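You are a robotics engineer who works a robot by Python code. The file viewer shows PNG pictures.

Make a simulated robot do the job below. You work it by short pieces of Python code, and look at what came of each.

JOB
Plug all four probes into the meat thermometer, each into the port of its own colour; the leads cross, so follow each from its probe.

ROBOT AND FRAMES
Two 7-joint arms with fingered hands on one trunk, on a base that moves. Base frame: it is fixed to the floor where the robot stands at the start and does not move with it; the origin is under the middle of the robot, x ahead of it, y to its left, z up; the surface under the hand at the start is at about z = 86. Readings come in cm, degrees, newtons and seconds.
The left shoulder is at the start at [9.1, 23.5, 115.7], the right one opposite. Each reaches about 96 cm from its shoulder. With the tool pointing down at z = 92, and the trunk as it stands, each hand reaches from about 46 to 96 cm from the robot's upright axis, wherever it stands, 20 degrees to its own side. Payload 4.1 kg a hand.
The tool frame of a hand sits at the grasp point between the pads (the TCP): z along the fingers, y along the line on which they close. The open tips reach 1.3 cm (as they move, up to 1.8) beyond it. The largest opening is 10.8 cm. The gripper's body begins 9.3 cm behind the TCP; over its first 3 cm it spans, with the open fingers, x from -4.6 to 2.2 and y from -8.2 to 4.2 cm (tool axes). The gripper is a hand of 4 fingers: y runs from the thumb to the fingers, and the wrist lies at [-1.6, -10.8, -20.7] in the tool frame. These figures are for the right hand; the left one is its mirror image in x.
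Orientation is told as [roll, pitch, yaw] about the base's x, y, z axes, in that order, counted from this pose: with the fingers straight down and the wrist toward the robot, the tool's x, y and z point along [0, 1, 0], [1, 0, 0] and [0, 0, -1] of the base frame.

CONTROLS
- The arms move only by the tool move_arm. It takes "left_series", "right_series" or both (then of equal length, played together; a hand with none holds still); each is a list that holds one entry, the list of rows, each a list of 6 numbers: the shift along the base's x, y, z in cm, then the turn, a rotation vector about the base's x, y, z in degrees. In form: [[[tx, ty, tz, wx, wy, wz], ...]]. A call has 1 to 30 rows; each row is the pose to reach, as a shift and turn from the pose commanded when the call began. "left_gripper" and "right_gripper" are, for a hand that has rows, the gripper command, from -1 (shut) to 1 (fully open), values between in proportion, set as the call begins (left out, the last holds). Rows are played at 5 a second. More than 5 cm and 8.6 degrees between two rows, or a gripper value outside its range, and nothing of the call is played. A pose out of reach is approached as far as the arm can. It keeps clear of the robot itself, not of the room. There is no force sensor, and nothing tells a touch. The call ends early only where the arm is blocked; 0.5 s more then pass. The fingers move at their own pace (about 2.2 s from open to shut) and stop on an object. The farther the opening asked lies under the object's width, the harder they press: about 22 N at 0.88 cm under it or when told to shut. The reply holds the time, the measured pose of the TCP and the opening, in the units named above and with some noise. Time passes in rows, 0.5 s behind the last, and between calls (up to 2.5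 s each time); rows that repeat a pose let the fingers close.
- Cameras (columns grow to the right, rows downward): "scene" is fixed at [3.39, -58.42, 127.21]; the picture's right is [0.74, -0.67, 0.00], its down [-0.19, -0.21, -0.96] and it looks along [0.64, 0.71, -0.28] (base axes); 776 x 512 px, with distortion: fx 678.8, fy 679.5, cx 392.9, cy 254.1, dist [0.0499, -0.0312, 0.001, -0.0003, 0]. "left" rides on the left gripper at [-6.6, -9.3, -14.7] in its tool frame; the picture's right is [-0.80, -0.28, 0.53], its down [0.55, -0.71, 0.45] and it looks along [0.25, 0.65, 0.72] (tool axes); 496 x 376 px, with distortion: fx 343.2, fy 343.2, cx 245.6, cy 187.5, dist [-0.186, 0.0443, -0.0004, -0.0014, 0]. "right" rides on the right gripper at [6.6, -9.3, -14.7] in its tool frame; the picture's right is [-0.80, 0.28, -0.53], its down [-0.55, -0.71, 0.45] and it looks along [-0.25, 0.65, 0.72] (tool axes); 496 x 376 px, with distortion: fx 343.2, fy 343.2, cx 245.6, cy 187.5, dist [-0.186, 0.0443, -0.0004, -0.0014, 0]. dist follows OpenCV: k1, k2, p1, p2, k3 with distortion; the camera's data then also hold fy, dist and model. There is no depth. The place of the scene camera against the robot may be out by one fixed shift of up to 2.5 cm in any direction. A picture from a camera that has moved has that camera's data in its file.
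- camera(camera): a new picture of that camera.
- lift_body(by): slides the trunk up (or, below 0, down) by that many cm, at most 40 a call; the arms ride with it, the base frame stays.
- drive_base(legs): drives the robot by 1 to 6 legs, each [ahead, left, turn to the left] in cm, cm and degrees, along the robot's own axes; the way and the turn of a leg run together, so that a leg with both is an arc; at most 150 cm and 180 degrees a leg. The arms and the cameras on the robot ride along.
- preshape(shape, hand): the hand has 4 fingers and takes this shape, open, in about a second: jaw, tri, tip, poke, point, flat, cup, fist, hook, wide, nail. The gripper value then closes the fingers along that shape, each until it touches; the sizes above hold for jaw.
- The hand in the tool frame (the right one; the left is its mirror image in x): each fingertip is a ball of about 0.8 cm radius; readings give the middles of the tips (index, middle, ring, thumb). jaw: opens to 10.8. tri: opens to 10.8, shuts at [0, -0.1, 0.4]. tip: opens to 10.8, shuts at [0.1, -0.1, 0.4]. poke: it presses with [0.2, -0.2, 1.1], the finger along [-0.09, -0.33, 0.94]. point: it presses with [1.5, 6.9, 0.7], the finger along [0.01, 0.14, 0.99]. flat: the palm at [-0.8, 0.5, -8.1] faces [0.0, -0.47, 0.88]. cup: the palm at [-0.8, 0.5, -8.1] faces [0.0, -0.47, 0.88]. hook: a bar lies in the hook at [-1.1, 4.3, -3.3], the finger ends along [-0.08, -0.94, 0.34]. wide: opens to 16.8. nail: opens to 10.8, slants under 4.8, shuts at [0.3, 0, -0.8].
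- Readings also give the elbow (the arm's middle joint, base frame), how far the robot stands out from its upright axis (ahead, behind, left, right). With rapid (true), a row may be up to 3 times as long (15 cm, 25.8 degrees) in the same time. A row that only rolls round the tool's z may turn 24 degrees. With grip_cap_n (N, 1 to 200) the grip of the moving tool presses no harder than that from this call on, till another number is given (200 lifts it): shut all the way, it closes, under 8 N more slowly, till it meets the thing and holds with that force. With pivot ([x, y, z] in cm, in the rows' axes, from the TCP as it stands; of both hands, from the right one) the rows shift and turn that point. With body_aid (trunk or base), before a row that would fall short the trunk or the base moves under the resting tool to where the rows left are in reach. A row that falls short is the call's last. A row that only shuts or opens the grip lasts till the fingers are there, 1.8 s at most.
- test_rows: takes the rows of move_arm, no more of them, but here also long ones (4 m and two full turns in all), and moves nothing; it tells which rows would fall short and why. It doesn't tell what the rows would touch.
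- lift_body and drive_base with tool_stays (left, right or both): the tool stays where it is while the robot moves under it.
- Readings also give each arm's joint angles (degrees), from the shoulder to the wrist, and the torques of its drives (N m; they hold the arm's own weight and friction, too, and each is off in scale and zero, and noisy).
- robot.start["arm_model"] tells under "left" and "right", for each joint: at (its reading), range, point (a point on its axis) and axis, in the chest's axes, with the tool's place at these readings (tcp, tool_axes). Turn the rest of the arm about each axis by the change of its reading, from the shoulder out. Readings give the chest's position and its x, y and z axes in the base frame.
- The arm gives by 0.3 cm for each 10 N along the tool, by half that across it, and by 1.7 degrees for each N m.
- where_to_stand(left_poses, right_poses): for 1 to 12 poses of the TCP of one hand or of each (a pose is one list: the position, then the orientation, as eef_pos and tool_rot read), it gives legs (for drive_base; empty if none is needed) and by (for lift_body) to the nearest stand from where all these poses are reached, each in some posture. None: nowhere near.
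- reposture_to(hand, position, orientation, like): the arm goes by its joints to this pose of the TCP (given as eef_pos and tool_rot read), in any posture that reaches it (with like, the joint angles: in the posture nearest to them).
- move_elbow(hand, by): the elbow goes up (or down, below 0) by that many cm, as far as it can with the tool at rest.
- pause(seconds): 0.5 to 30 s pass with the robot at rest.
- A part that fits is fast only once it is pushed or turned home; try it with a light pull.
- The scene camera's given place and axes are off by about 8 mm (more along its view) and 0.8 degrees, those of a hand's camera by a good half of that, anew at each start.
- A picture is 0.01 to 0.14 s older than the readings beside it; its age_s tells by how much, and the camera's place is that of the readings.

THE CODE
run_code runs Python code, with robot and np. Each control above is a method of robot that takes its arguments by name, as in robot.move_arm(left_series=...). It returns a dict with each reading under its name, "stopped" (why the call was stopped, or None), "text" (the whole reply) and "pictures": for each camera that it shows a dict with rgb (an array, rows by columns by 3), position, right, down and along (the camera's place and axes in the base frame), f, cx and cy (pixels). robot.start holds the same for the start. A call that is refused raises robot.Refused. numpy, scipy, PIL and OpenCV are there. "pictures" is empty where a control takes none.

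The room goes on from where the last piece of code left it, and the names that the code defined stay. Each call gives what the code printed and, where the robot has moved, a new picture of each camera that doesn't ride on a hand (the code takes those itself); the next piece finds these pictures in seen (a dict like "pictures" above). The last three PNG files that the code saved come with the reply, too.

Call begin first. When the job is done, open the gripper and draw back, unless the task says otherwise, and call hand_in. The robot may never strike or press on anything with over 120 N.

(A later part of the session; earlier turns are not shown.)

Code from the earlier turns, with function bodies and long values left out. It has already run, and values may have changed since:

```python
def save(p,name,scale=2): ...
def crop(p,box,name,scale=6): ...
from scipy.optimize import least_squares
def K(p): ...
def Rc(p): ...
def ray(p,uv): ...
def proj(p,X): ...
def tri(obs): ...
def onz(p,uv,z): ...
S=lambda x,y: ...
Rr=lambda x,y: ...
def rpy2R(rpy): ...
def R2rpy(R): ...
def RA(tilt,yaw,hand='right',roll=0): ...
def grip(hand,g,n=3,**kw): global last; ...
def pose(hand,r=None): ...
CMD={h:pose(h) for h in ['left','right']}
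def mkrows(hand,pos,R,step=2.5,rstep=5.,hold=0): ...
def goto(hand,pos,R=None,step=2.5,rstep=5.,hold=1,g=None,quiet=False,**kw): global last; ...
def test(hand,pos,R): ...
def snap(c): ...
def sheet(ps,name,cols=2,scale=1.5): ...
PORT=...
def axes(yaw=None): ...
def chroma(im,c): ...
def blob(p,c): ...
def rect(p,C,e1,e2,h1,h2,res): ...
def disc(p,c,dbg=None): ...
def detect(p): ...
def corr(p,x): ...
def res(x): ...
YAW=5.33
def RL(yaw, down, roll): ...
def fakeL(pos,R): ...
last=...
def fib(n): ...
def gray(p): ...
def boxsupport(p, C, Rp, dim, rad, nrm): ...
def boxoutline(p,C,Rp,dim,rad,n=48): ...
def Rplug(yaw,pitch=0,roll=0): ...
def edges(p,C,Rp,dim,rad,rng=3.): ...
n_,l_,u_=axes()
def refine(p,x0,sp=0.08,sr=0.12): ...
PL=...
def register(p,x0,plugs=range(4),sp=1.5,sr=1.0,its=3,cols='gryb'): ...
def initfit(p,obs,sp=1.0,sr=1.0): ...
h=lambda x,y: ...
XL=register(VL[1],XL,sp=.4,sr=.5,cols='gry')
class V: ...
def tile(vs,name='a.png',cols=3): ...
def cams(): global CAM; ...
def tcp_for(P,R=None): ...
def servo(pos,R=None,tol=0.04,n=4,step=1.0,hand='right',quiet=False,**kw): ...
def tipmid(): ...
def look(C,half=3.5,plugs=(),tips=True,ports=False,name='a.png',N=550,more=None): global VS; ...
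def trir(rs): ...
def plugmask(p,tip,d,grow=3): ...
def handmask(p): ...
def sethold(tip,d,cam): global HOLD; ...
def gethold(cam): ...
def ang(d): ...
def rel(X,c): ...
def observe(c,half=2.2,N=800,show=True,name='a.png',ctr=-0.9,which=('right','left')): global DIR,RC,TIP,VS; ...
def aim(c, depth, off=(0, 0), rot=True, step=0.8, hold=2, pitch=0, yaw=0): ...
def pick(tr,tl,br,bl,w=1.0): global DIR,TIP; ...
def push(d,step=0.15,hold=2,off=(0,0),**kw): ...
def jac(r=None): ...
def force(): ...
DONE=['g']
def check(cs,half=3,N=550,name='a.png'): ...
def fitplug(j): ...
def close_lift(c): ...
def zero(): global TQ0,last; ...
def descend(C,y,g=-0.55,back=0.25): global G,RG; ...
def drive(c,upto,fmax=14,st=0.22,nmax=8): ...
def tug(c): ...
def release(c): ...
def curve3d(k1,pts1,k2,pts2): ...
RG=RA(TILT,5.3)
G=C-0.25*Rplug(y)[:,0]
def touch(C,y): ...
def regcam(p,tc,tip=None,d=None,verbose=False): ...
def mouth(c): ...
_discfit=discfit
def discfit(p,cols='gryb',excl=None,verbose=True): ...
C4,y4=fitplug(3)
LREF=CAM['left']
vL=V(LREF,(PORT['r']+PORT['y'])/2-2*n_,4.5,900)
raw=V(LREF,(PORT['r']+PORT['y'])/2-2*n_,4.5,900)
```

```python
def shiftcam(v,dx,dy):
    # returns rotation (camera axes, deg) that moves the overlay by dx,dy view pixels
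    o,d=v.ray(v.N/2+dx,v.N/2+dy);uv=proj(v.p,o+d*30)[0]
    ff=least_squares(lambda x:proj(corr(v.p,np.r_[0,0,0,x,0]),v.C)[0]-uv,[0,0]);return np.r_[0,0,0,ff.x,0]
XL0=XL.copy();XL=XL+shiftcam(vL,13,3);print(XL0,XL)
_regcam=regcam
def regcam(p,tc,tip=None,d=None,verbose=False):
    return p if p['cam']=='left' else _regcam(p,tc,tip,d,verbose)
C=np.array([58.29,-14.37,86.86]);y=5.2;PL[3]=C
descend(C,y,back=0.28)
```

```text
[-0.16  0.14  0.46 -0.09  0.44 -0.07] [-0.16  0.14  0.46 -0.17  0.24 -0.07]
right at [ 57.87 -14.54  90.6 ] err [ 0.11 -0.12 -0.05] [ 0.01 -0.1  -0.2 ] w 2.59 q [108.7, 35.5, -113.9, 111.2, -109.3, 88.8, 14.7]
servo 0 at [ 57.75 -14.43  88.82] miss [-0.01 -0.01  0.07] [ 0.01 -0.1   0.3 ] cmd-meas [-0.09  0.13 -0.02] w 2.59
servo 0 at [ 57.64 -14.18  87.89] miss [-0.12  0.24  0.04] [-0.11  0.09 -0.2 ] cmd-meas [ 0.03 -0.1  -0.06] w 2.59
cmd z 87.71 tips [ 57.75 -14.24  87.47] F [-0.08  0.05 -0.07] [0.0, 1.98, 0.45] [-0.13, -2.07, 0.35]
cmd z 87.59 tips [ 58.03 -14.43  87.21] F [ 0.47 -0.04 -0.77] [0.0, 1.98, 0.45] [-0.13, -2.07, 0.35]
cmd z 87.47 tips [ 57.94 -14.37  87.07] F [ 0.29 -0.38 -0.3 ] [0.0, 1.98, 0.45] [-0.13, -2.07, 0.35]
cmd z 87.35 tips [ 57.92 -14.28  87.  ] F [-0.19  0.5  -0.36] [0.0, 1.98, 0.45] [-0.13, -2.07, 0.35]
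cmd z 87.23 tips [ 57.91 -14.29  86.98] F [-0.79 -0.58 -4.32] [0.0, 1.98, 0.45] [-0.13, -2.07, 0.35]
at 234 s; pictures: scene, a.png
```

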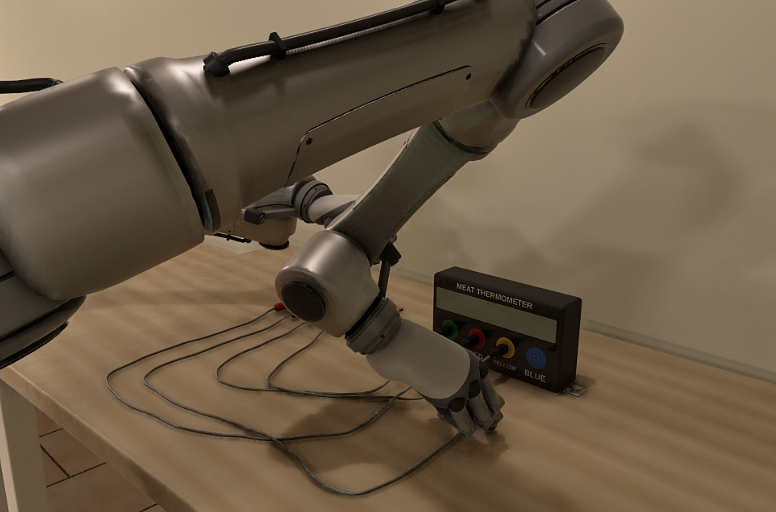

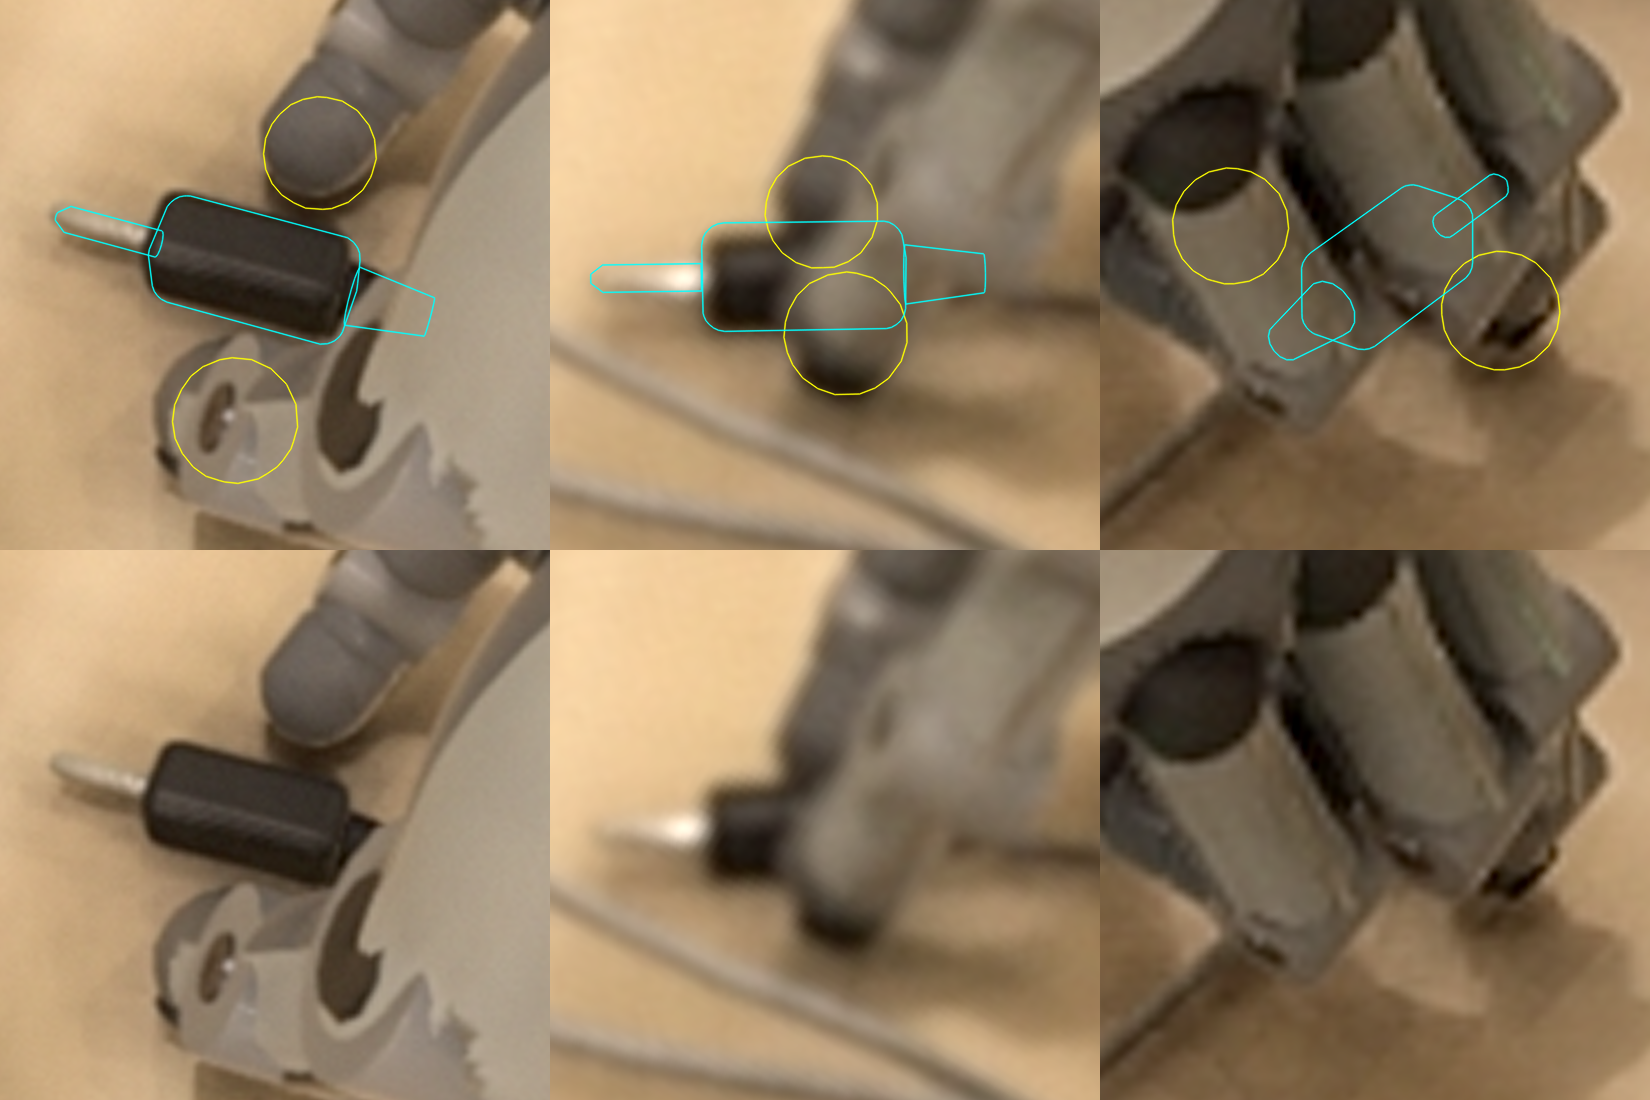

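```python
r=grip('right',-1,4,grip_cap_n=6);print(r['right_gripper_width'],r['right_fingertips'],r['right_eef_pos'],force())
goto('right',CMD['right'][0]+[0.0,0.0,0.9],step=0.3,hold=1);print(last['right_fingertips'])
for cap in (11,17):
    r=grip('right',-1,3,grip_cap_n=cap);print(r['right_gripper_width'],r['right_fingertips'])
look(G+[1,0,0.7],half=3.5,N=500,tips=False)
```

```text
0.79 [[0.09, 1.07, 0.43], [-0.9, -0.3, -6.2], [-2.7, -0.53, -6.98], [-0.03, -1.27, 0.29]] [57.76, -14.35, 87.37] [ 0.02 -1.13 -3.6 ]
right at [ 57.65 -14.49  88.09] err [-0.11 -0.03 -0.04] [-0.19 -0.12 -0.1 ] w 0.78 q [106.6, 33.1, -115.5, 110.1, -110.8, 87.9, 16.9]
[[0.09, 1.07, 0.43], [-0.87, -0.47, -5.95], [-2.69, -0.54, -6.69], [-0.03, -1.27, 0.29]]
0.58 [[0.06, 1.09, 0.5], [-0.81, -0.4, -6.07], [-2.71, -0.51, -6.91], [-0.03, -1.27, 0.29]]
0.66 [[0.06, 1.09, 0.5], [-0.99, -0.2, -6.34], [-2.67, -0.42, -7.01], [-0.03, -1.27, 0.29]]
at 239 s; pictures: scene, a.png
```

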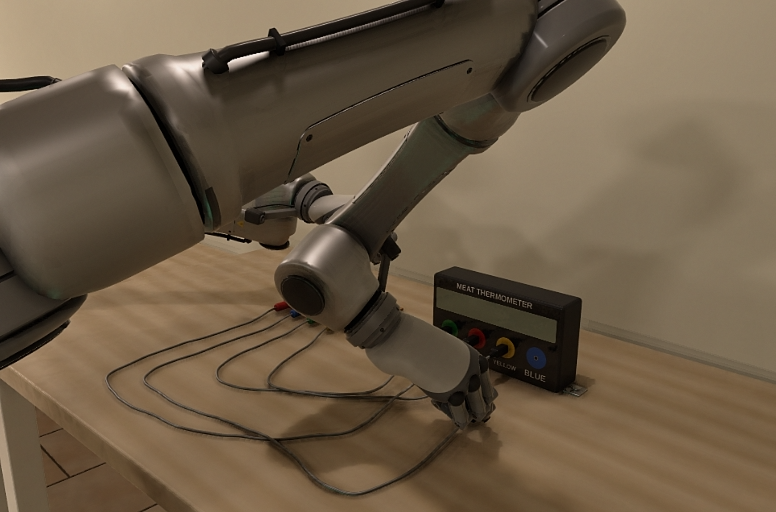

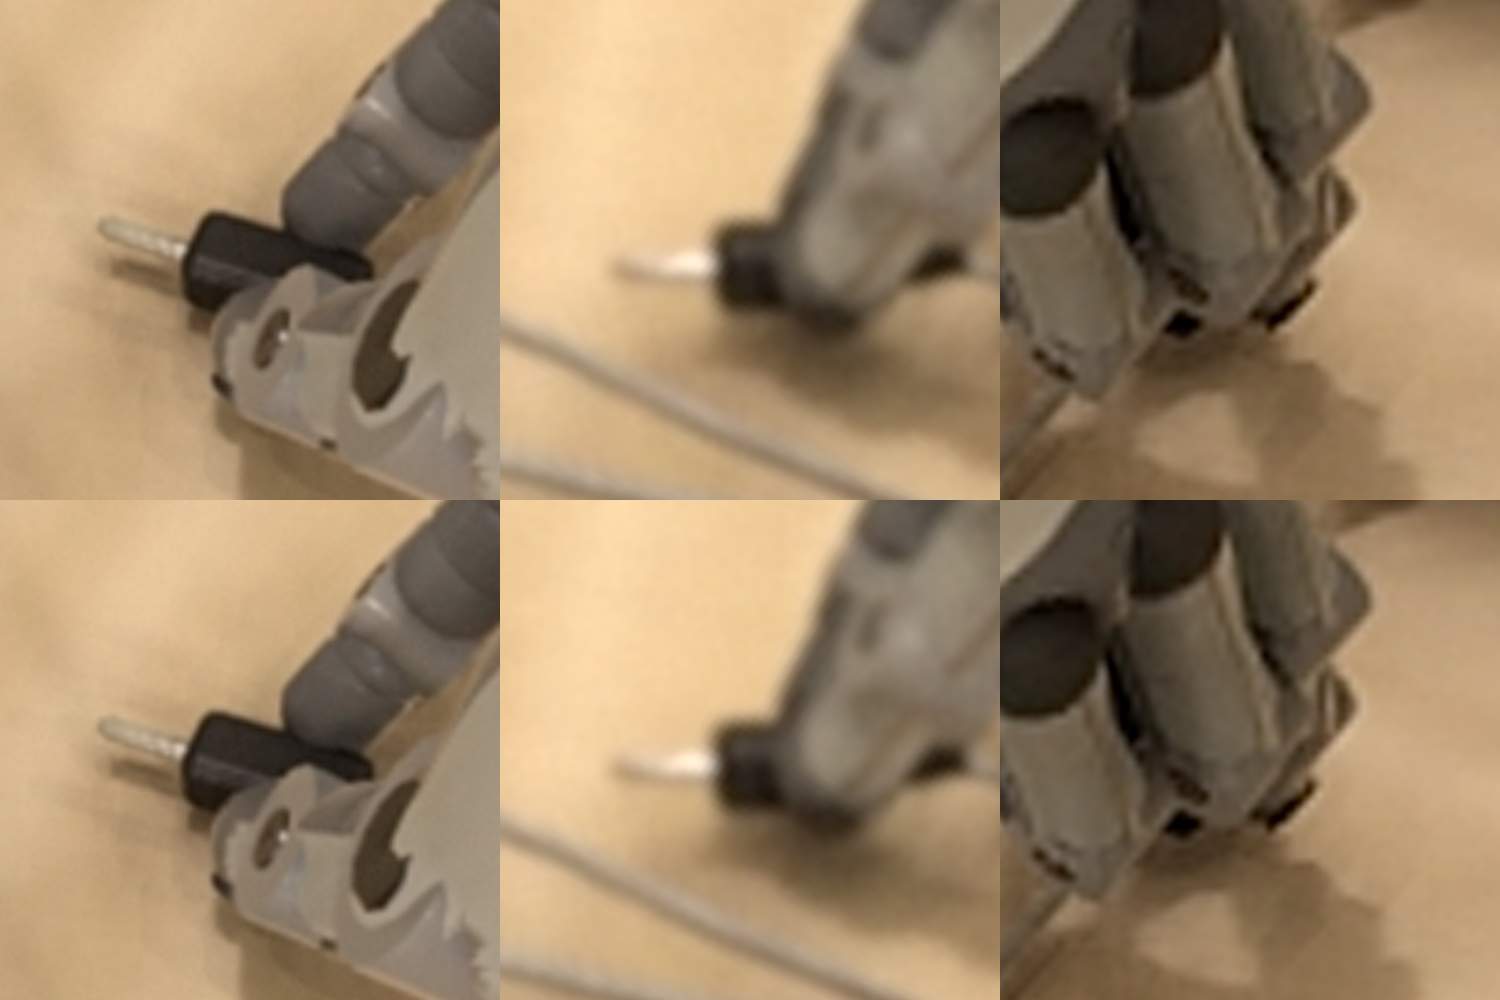

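```python
goto('right',CMD['right'][0]+[1.0,0.0,2.6],step=0.6,hold=1)
observe('b',show=False)
aim('b',-2.0,rot=False,step=0.8)
observe('b',half=2.6,N=700,ctr=-0.2)
```

```text
right at [ 58.61 -14.27  90.65] err [-0.15  0.19 -0.08] [-0.1  -0.01 -0.1 ] w 0.66 q [109.0, 35.0, -114.3, 109.4, -108.8, 88.0, 13.3]
right {'b': [-2.7, -3.56]}
tip rel port (in,left,up) [-8.58  0.36 -0.12] yaw,pitch [8.2 0.4]
right at [ 65.4  -13.99  90.81] err [ 0.05  0.22 -0.04] [ 0.01 -0.1  -0.2 ] w 0.65 q [107.4, 34.7, -114.1, 97.3, -109.4, 84.4, 2.6]
right {'b': [-2.59, -2.96]}
tip rel port (in,left,up) [-1.91 -0.05  0.08] yaw,pitch [8.2 0.6]
at 242 s; pictures: scene, a.png
```

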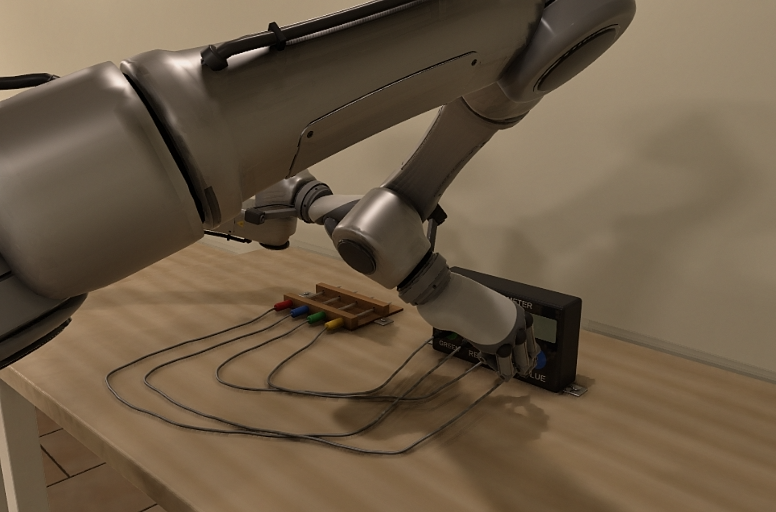

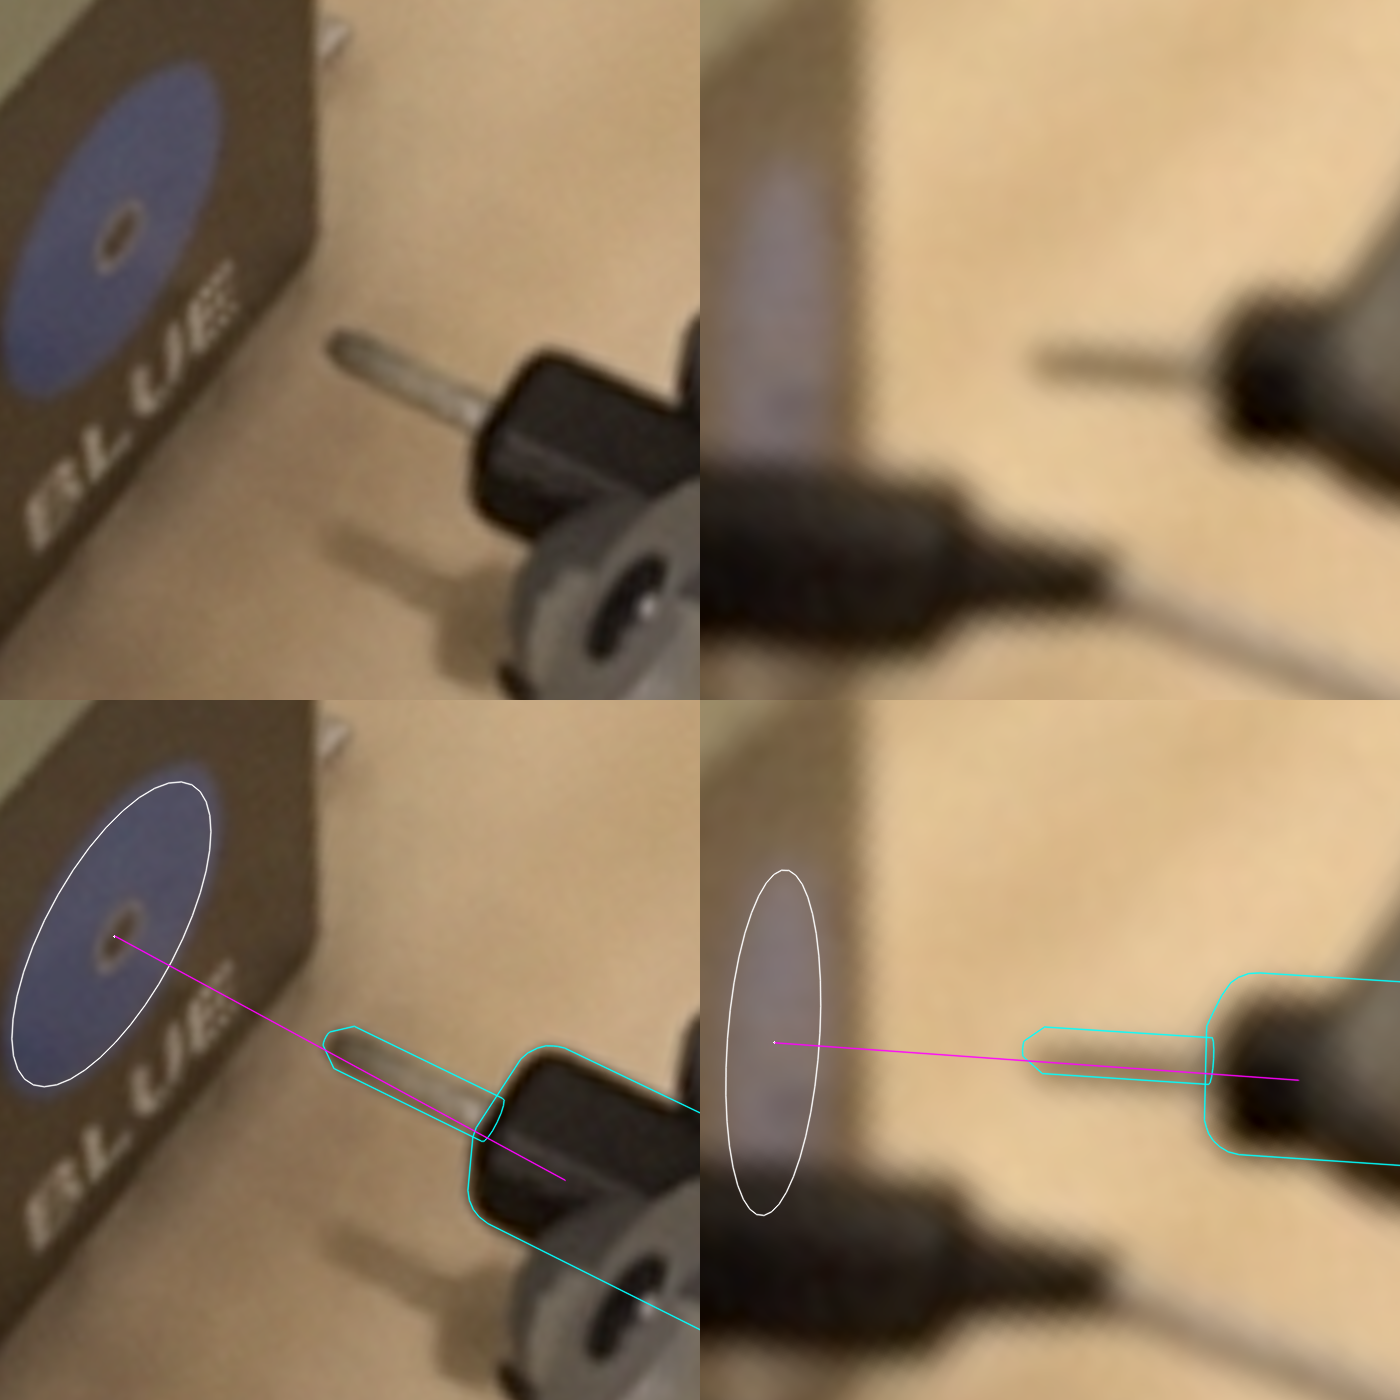

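```python
pick((327,340),(324,361),(490,421),(509,372),0.7)
XL=XL+shiftcam(VS['left'],6,-2)
aim('b',-1.2,step=0.4)
observe('b',half=2.0,N=600,name='b.png',ctr=-0.3)
aim('b',-0.55,step=0.3,rot=False)
observe('b',half=1.8,N=700,ctr=-0.5)
```

```text
picked [ 68.73 -13.52  90.2 ] [0.012, 0.012] [0.012, 0.012] len 1.4 ang [ 7.5 -0. ] change [ 0.03 -0.05 -0.11]
right at [ 65.99 -13.88  91.  ] err [-0.03  0.03  0.1 ] [-0.09 -0.07 -0.04] w 0.65 q [107.1, 33.7, -113.6, 94.6, -107.8, 85.5, 2.3]
right {'y': [-3.47, -0.67], 'b': [-2.61, -0.69]}
tip rel port (in,left,up) [-1.29 -0.07  0.06] yaw,pitch [5.4 0. ]
right at [ 66.62 -13.68  90.91] err [-0.12  0.09  0.06] [-0.09 -0.07 -0.04] w 0.65 q [106.9, 33.4, -113.6, 93.1, -107.8, 85.1, 1.3]
right {'y': [-1.01, -1.24], 'b': [-0.43, -1.87]}
tip rel port (in,left,up) [-0.6  -0.   -0.01] yaw,pitch [5.4 0.1]
at 244 s; pictures: scene, b.png, a.png
```

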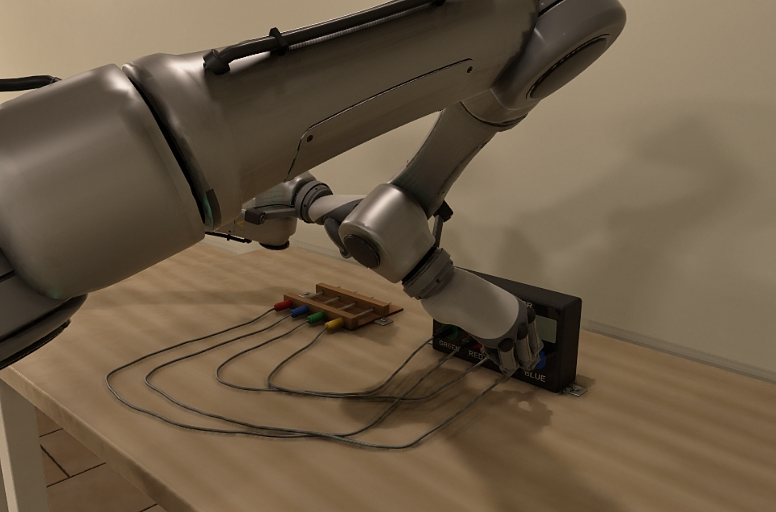

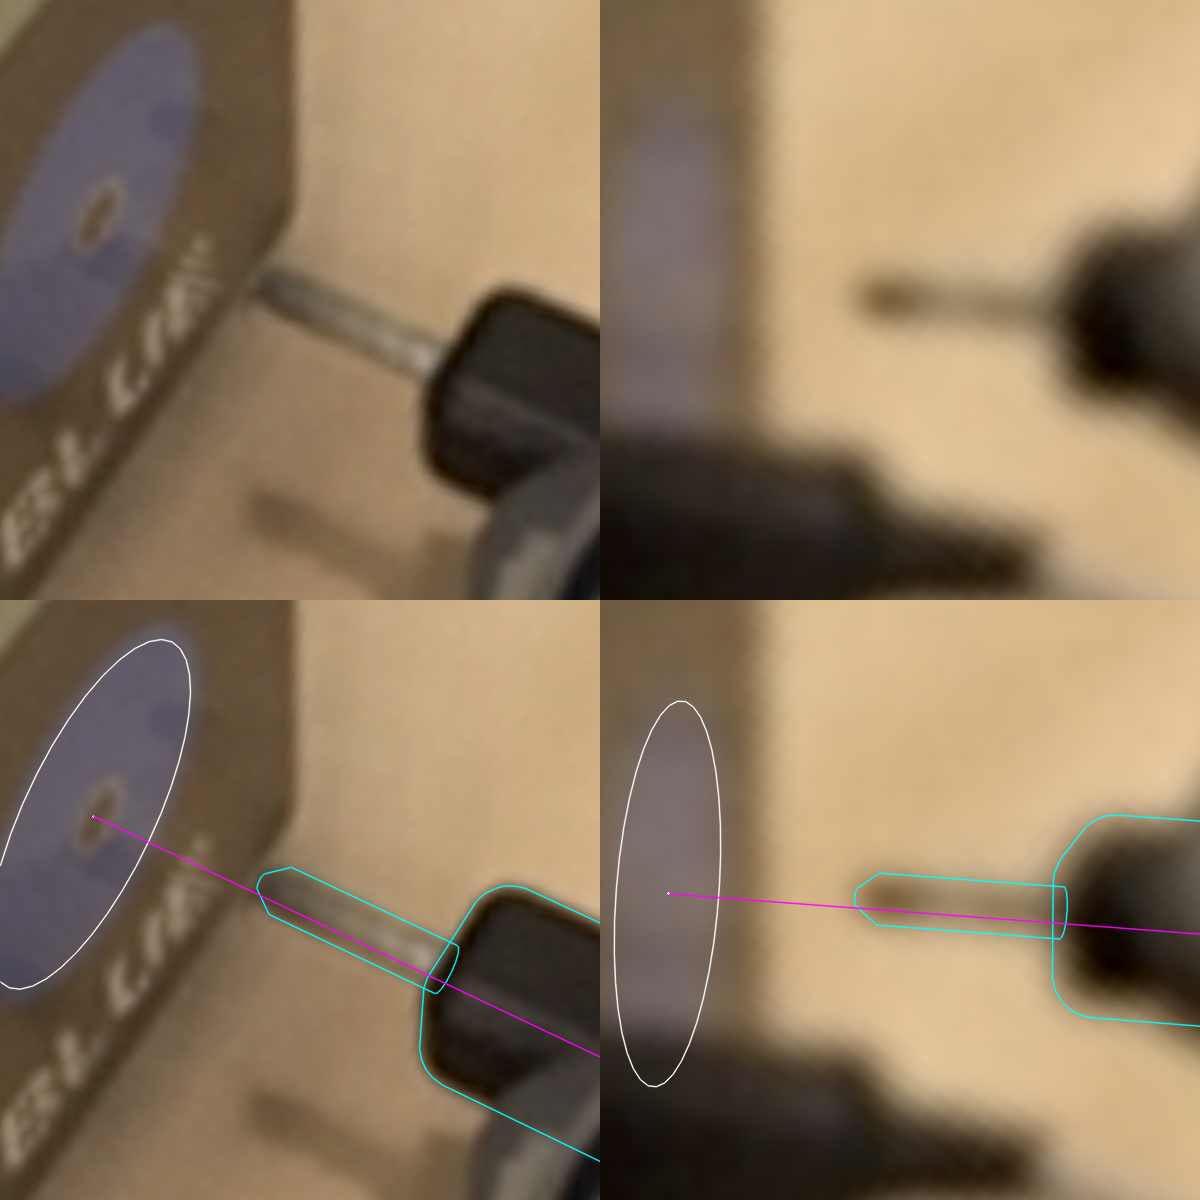

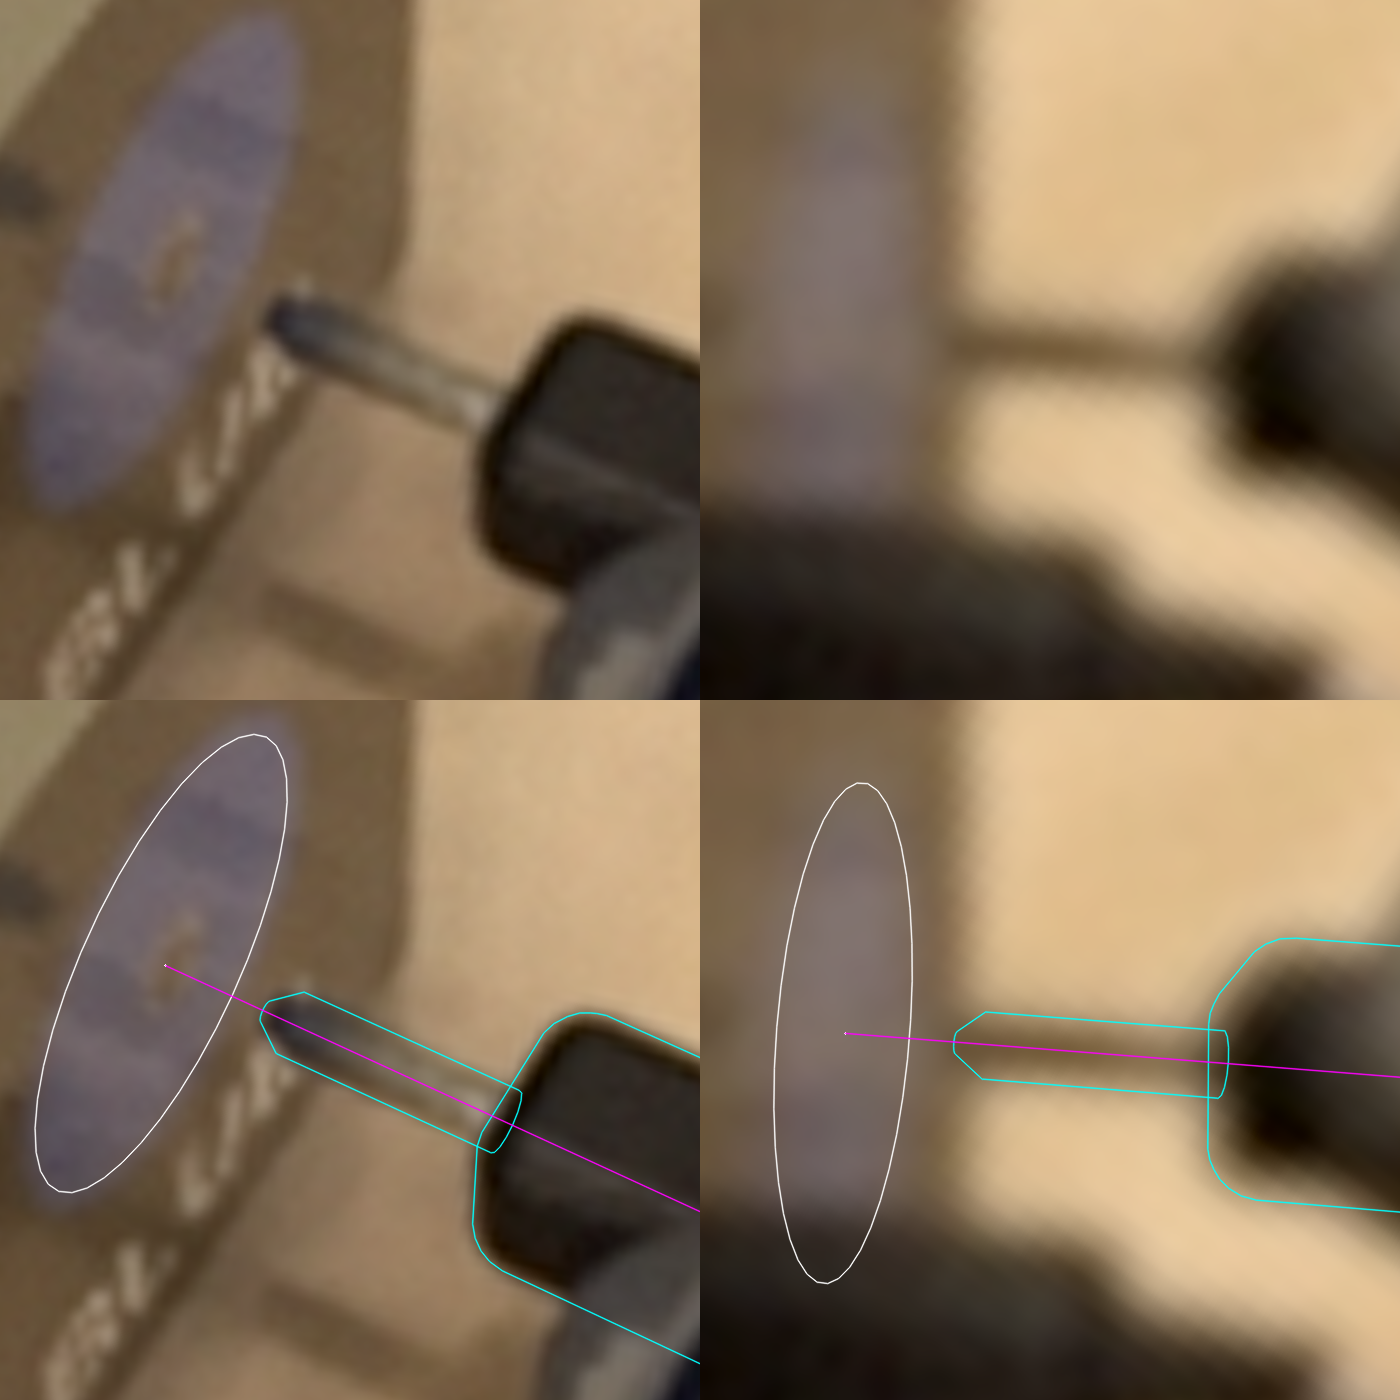

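```python
mouth('b')
```

```text
right at [ 66.95 -13.65  90.99] err [-0.09  0.09  0.14] [-0.09 -0.07 -0.04] w 0.65 q [106.8, 33.3, -113.5, 92.5, -107.8, 85.0, 0.8]
right {'y': [-2.81, 0.01], 'b': [-2.35, -0.03]}
tip rel port (in,left,up) [-0.3  -0.01  0.04] yaw,pitch [5.3 0.2]
right at [ 67.25 -13.53  90.82] err [-0.02  0.18  0.01] [-0.09 -0.07 -0.04] w 0.65 q [106.7, 33.1, -113.5, 92.0, -107.8, 84.9, 0.5]
right {'y': [-0.76, 0.0], 'b': [-0.6, 0.16]}
tip rel port (in,left,up) [-0.05  0.    0.02] yaw,pitch [5.4 0.2]
[-0.07  0.03  0.2 ]
   tq [24.41, 8.02, 5.28, -1.5, -0.33, 0.51, -0.01] tips [0.09, 0.94, 0.42] [-0.03, -1.27, 0.29]
right {'y': [-2.86, -0.85], 'b': [-2.15, -0.6]}
tip rel port (in,left,up) [ 0.09  0.07 -0.01] yaw,pitch [5.4 0. ]
F [ 0.38  0.15 -0.17] w 0.65
   tq [24.52, 8.52, 5.29, -1.65, -0.43, 0.44, -0.03] tips [0.09, 0.94, 0.42] [-0.03, -1.27, 0.29]
right {'b': [-2.19, -0.49]}
tip rel port (in,left,up) [ 0.31 -0.06 -0.17] yaw,pitch [5.3 0.1]
F [ 0.98  0.14 -0.43] w 0.65
at 248 s; pictures: scene, b.png, a.png
```

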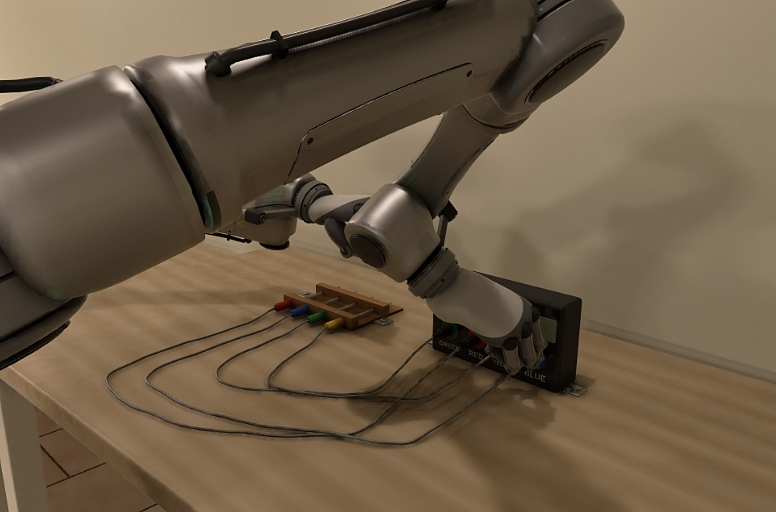

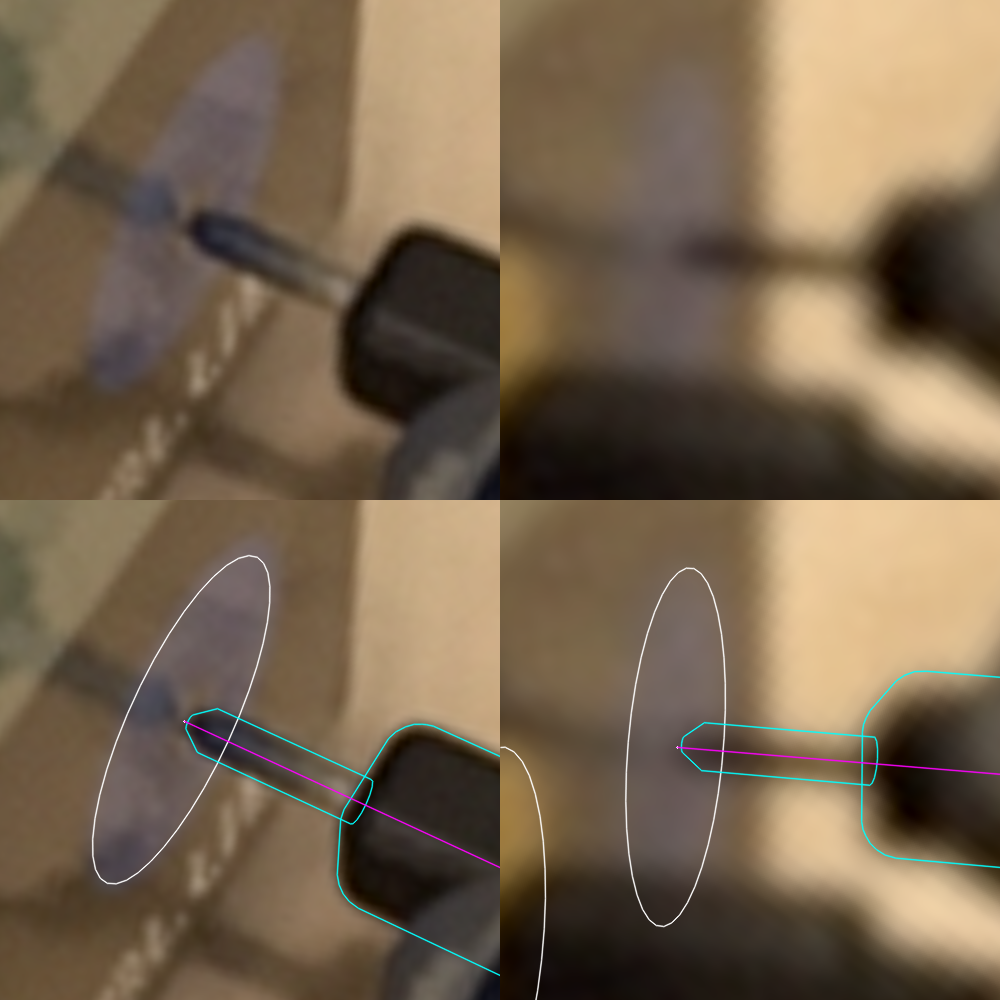

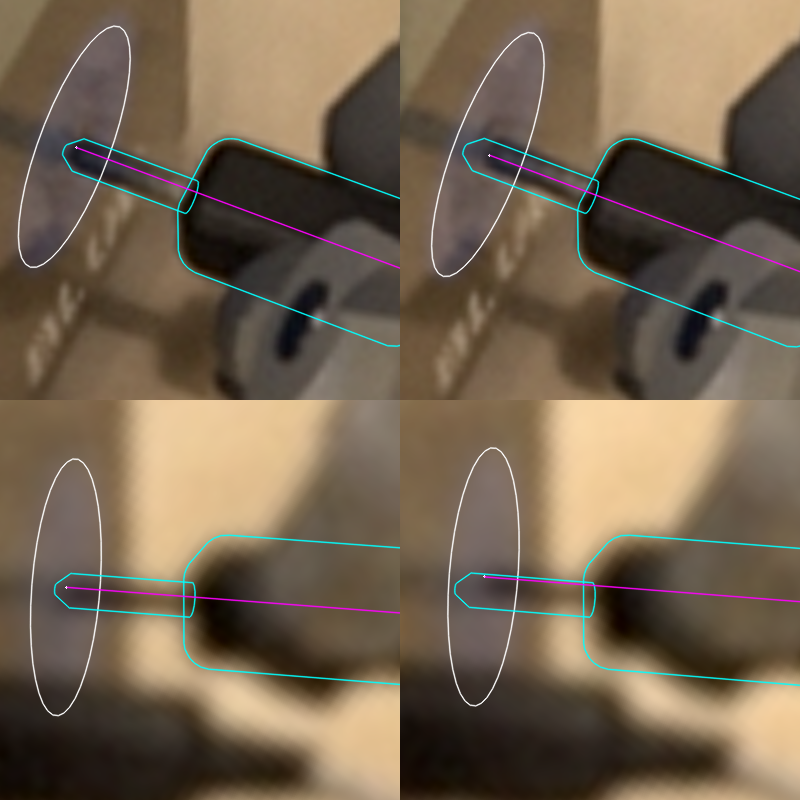

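```python
def drive2(c,fmax=14.5,st=0.2,nmax=12):
    ims=[];F=force()
    for i in range(nmax):
        e=rel(TIP,c)
        off=np.clip(-0.2*e[1:]-0.015*(F[1:]-np.array([0,-0.1*F[0]])),-0.05,0.05)
        push(st,off=tuple(off),hold=1,quiet=True);F=force()
        observe(c,half=2.0,N=400,ctr=-1.5,name='t.png');print('F',F,'w',last['right_gripper_width'],pose('right')[0])
        ims.append({'rgb':np.vstack([VS['right'].im,VS['left'].im])})
        if rel(TIP,c)[0]>1.8 or F[0]>fmax or np.hypot(*F[1:])>4: break
    sheet(ims[-4:],'a.png',len(ims[-4:]),1)
    import os;os.remove('t.png')
drive2('b')
```

```text
tq [24.9, 8.01, 5.31, -2.38, -0.84, 0.33, 0.01] tips [0.09, 0.94, 0.42] [0.04, -1.2, 0.29]
right {'y': [-1.88, 1.2], 'b': [-1.2, 0.81]}
tip rel port (in,left,up) [ 0.47  0.01 -0.05] yaw,pitch [5.5 0.1]
F [ 2.93  0.07 -0.5 ] w 0.66 [ 67.56 -13.57  90.8 ]
   tq [24.58, 8.54, 5.14, -2.62, -0.9, 0.27, 0.01] tips [0.09, 0.94, 0.42] [0.04, -1.2, 0.29]
right {'y': [-1.2, -1.82], 'b': [-0.64, -2.0]}
tip rel port (in,left,up) [ 0.69 -0.05 -0.08] yaw,pitch [5.4 0. ]
F [ 3.6  -0.24 -1.2 ] w 0.67 [ 67.88 -13.58  90.85]
   tq [25.1, 8.18, 5.28, -2.54, -0.89, 0.35, 0.05] tips [0.09, 0.94, 0.42] [0.04, -1.2, 0.29]
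right {'y': [-1.22, -1.84], 'b': [-0.58, -2.71]}
tip rel port (in,left,up) [ 0.85 -0.06 -0.12] yaw,pitch [5.4 0.1]
F [ 3.13 -0.05 -0.23] w 0.67 [ 68.11 -13.59  91.01]
   tq [26.14, 8.21, 5.81, -3.52, -1.49, -0.03, 0.1] tips [0.09, 0.94, 0.42] [0.04, -1.2, 0.29]
right {'b': [-0.37, -1.28]}
tip rel port (in,left,up) [0.87 0.09 0.05] yaw,pitch [5.3 0.1]
F [ 6.2   0.77 -0.09] w 0.67 [ 68.18 -13.59  90.89]
   tq [26.38, 9.9, 5.48, -4.54, -2.18, -0.18, 0.21] tips [0.09, 0.94, 0.42] [0.04, -1.2, 0.29]
right {'b': [-1.11, -0.39]}
tip rel port (in,left,up) [0.97 0.07 0.07] yaw,pitch [ 5.4 -0.1]
F [ 9.74 -0.21 -0.79] w 0.67 [ 68.35 -13.56  90.89]
   tq [25.92, 9.82, 5.1, -4.98, -2.39, -0.22, 0.18] tips [0.09, 0.94, 0.42] [0.04, -1.2, 0.29]
right {'y': [-3.77, -0.53], 'b': [-3.18, -0.52]}
tip rel port (in,left,up) [ 1.1  -0.02 -0.05] yaw,pitch [ 5.4 -0.1]
F [11.04 -0.91 -1.9 ] w 0.67 [ 68.25 -13.55  90.82]
   tq [26.79, 9.71, 5.6, -4.52, -2.09, -0.08, 0.19] tips [0.09, 0.94, 0.42] [0.04, -1.2, 0.29]
right {'b': [-1.54, -3.75]}
tip rel port (in,left,up) [ 1.48  0.01 -0.1 ] yaw,pitch [ 5.4 -0.1]
F [ 8.99 -0.17  0.03] w 0.67 [ 68.77 -13.56  90.91]
   tq [27.41, 9.82, 5.83, -5.74, -2.86, -0.29, 0.28] tips [0.09, 0.94, 0.42] [0.04, -1.2, 0.29]
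right {'y': [-1.92, -0.51]}
tip rel port (in,left,up) [ 1.56 -0.06 -0.03] yaw,pitch [ 5.4 -0.2]
F [12.56 -0.37  0.16] w 0.67 [ 68.76 -13.51  90.83]
   tq [27.48, 9.99, 5.77, -5.62, -2.94, -0.5, 0.3] tips [0.09, 0.94, 0.42] [0.04, -1.2, 0.29]
right {'y': [-2.13, -0.39]}
tip rel port (in,left,up) [ 1.57 -0.06 -0.06] yaw,pitch [ 5.4 -0.2]
F [13.35 -0.01 -0.52] w 0.7 [ 68.78 -13.51  90.79]
   tq [28.87, 9.64, 6.78, -7.18, -3.77, -1.07, 0.36] tips [0.09, 0.94, 0.42] [0.04, -1.2, 0.29]
right {'y': [-1.74, 0.05]}
tip rel port (in,left,up) [ 1.65 -0.05 -0.03] yaw,pitch [ 5.3 -0.3]
F [17.66  1.31 -0.07] w 0.7 [ 68.87 -13.5   90.75]
at 257 s; pictures: scene, a.png
```

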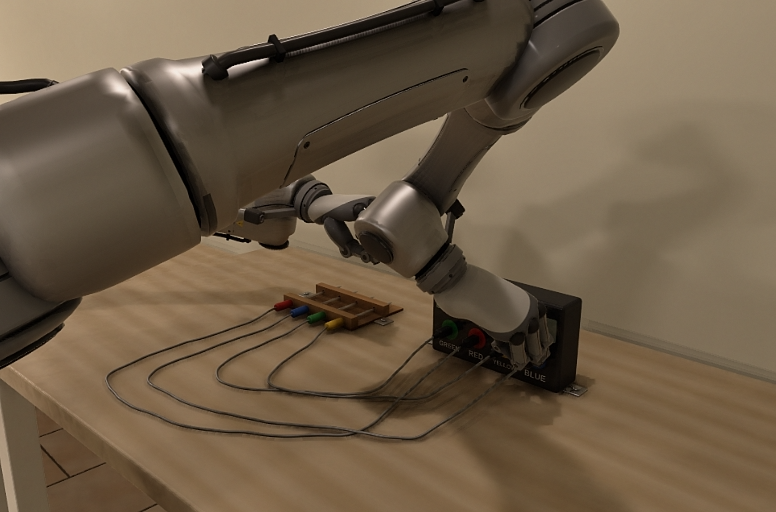

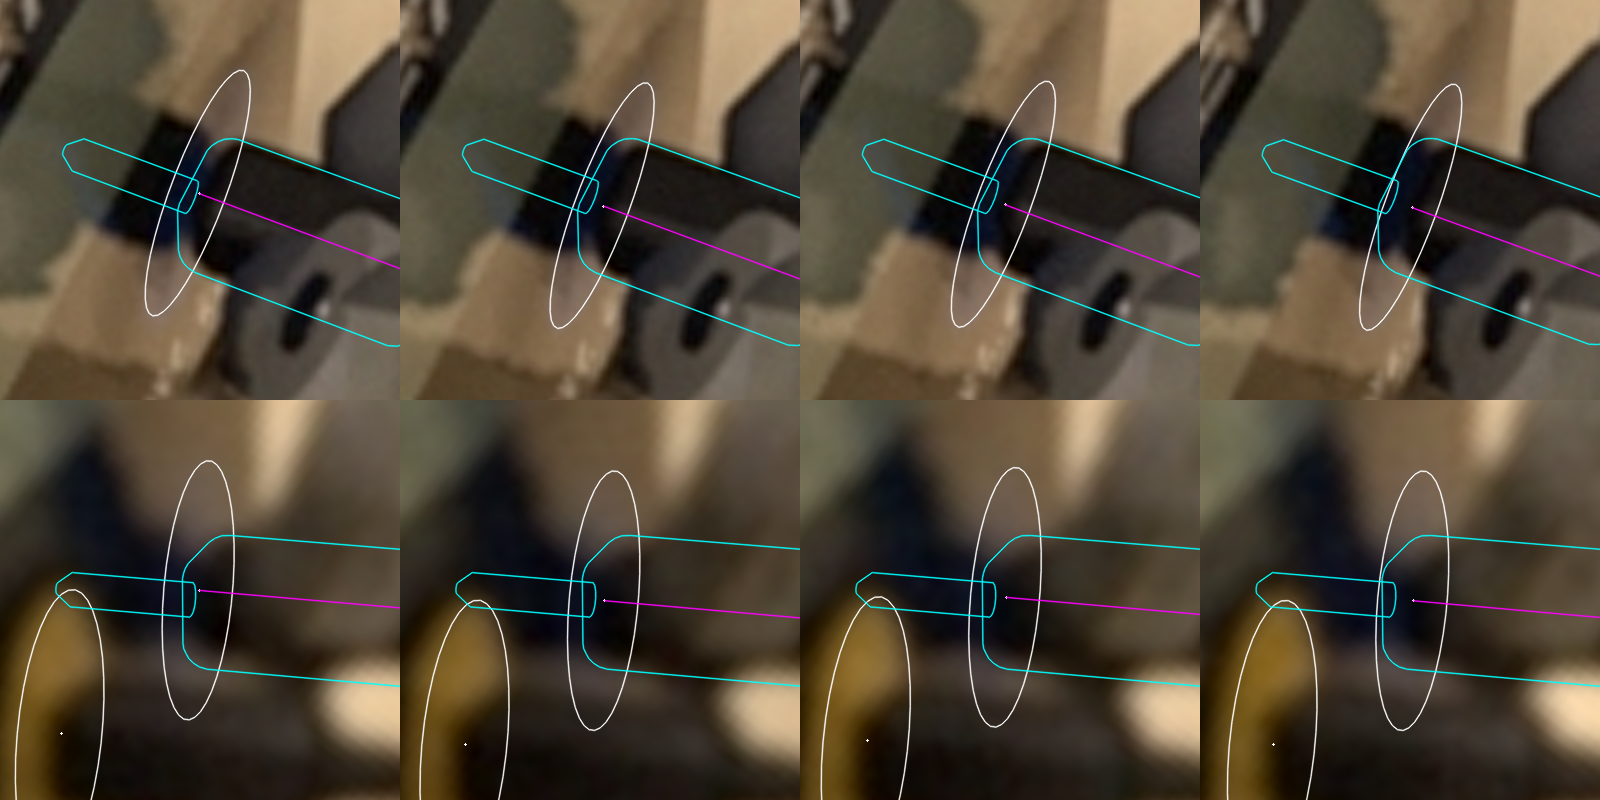

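```python
tug('b')
release('b')
goto('right',tcp_for([61.5,-12,96]),RA(28,5.3),step=1.5,hold=2)
cams();RCr=_regcam(CAM['right'],'r',None,None,True)
Cc=(PORT['r']+PORT['y'])/2-2*n_
v=V(RCr,Cc,9,900);raw=V(RCr,Cc,9,900)
for c in 'gryb': v.plug(PORT[c]-1.3*n_,Rplug(YAW))
tile([raw,v])
```

```text
tq [28.41, 8.9, 6.75, -4.79, -2.37, -0.26, 0.25] tips [0.09, 0.94, 0.42] [0.04, -1.2, 0.29]
[9.61 1.45 2.26]
   tq [28.68, 9.77, 6.62, -4.34, -2.19, -0.15, 0.26] tips [0.09, 0.94, 0.42] [0.04, -1.2, 0.29]
right {}
tip rel port (in,left,up) [ 1.63  0.12 -0.06] yaw,pitch [ 5.3 -0.1]
F [8.56 1.35 2.7 ]
   tq [26.78, 9.13, 5.72, -2.88, -1.25, 0.2, 0.14] tips [0.09, 0.94, 0.42] [0.04, -1.2, 0.29]
right {'b': [-0.33, 0.22]}
tip rel port (in,left,up) [ 1.51  0.04 -0.14] yaw,pitch [5.3 0.1]
F [4.46 0.59 1.24]
   tq [26.45, 7.7, 6.18, -2.23, -0.84, 0.25, 0.04] tips [0.28, 1.14, 0.49] [0.1, -1.18, 0.33]
right {'b': [-1.07, -1.95]}
tip rel port (in,left,up) [ 1.44  0.12 -0.05] yaw,pitch [5.4 0. ]
F [2.3  1.49 1.63]
   tq [25.34, 7.83, 5.6, -1.04, 0.01, 0.51, -0.05] tips [0.13, 1.11, 0.38] [0.06, -1.14, 0.3]
right {'b': [-1.33, -2.09]}
tip rel port (in,left,up) [ 1.44  0.15 -0.04] yaw,pitch [5.5 0.1]
F [-1.38  1.15  0.9 ]
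   tq [26.68, 8.57, 6.16, -3.87, -1.74, -0.3, 0.16] tips [0.13, 1.0, 0.4] [0.06, -1.14, 0.3]
[7.7  1.38 0.02]
   tq [26.14, 9.04, 5.59, -3.01, -1.18, 0.18, 0.08] tips [0.13, 1.0, 0.4] [0.06, -1.14, 0.3]
[4.51 0.36 0.37]
2.23
right at [ 68.21 -13.46  93.49] err [0.09 0.17 0.1 ] [-0.08 -0.27 -0.04] w 2.23 q [108.4, 34.3, -112.3, 90.7, -106.5, 85.5, -2.8]
right at [ 61.98 -13.94  95.07] err [-0.16  0.25 -0.32] [-0.18 -0.27 -0.04] w 2.23 q [112.2, 37.1, -112.6, 103.5, -104.5, 88.6, 5.4]
right at [ 61.18 -11.97  96.22] err [-0.07  0.05 -0.07] [-0.21  0.08 -0.4 ] w 2.22 q [113.2, 36.4, -110.5, 101.8, -100.2, 89.1, -1.0]
right {'y': [-3.37, -1.6], 'b': [-3.11, -1.01]}
at 269 s; pictures: scene, b.png, a.png
```

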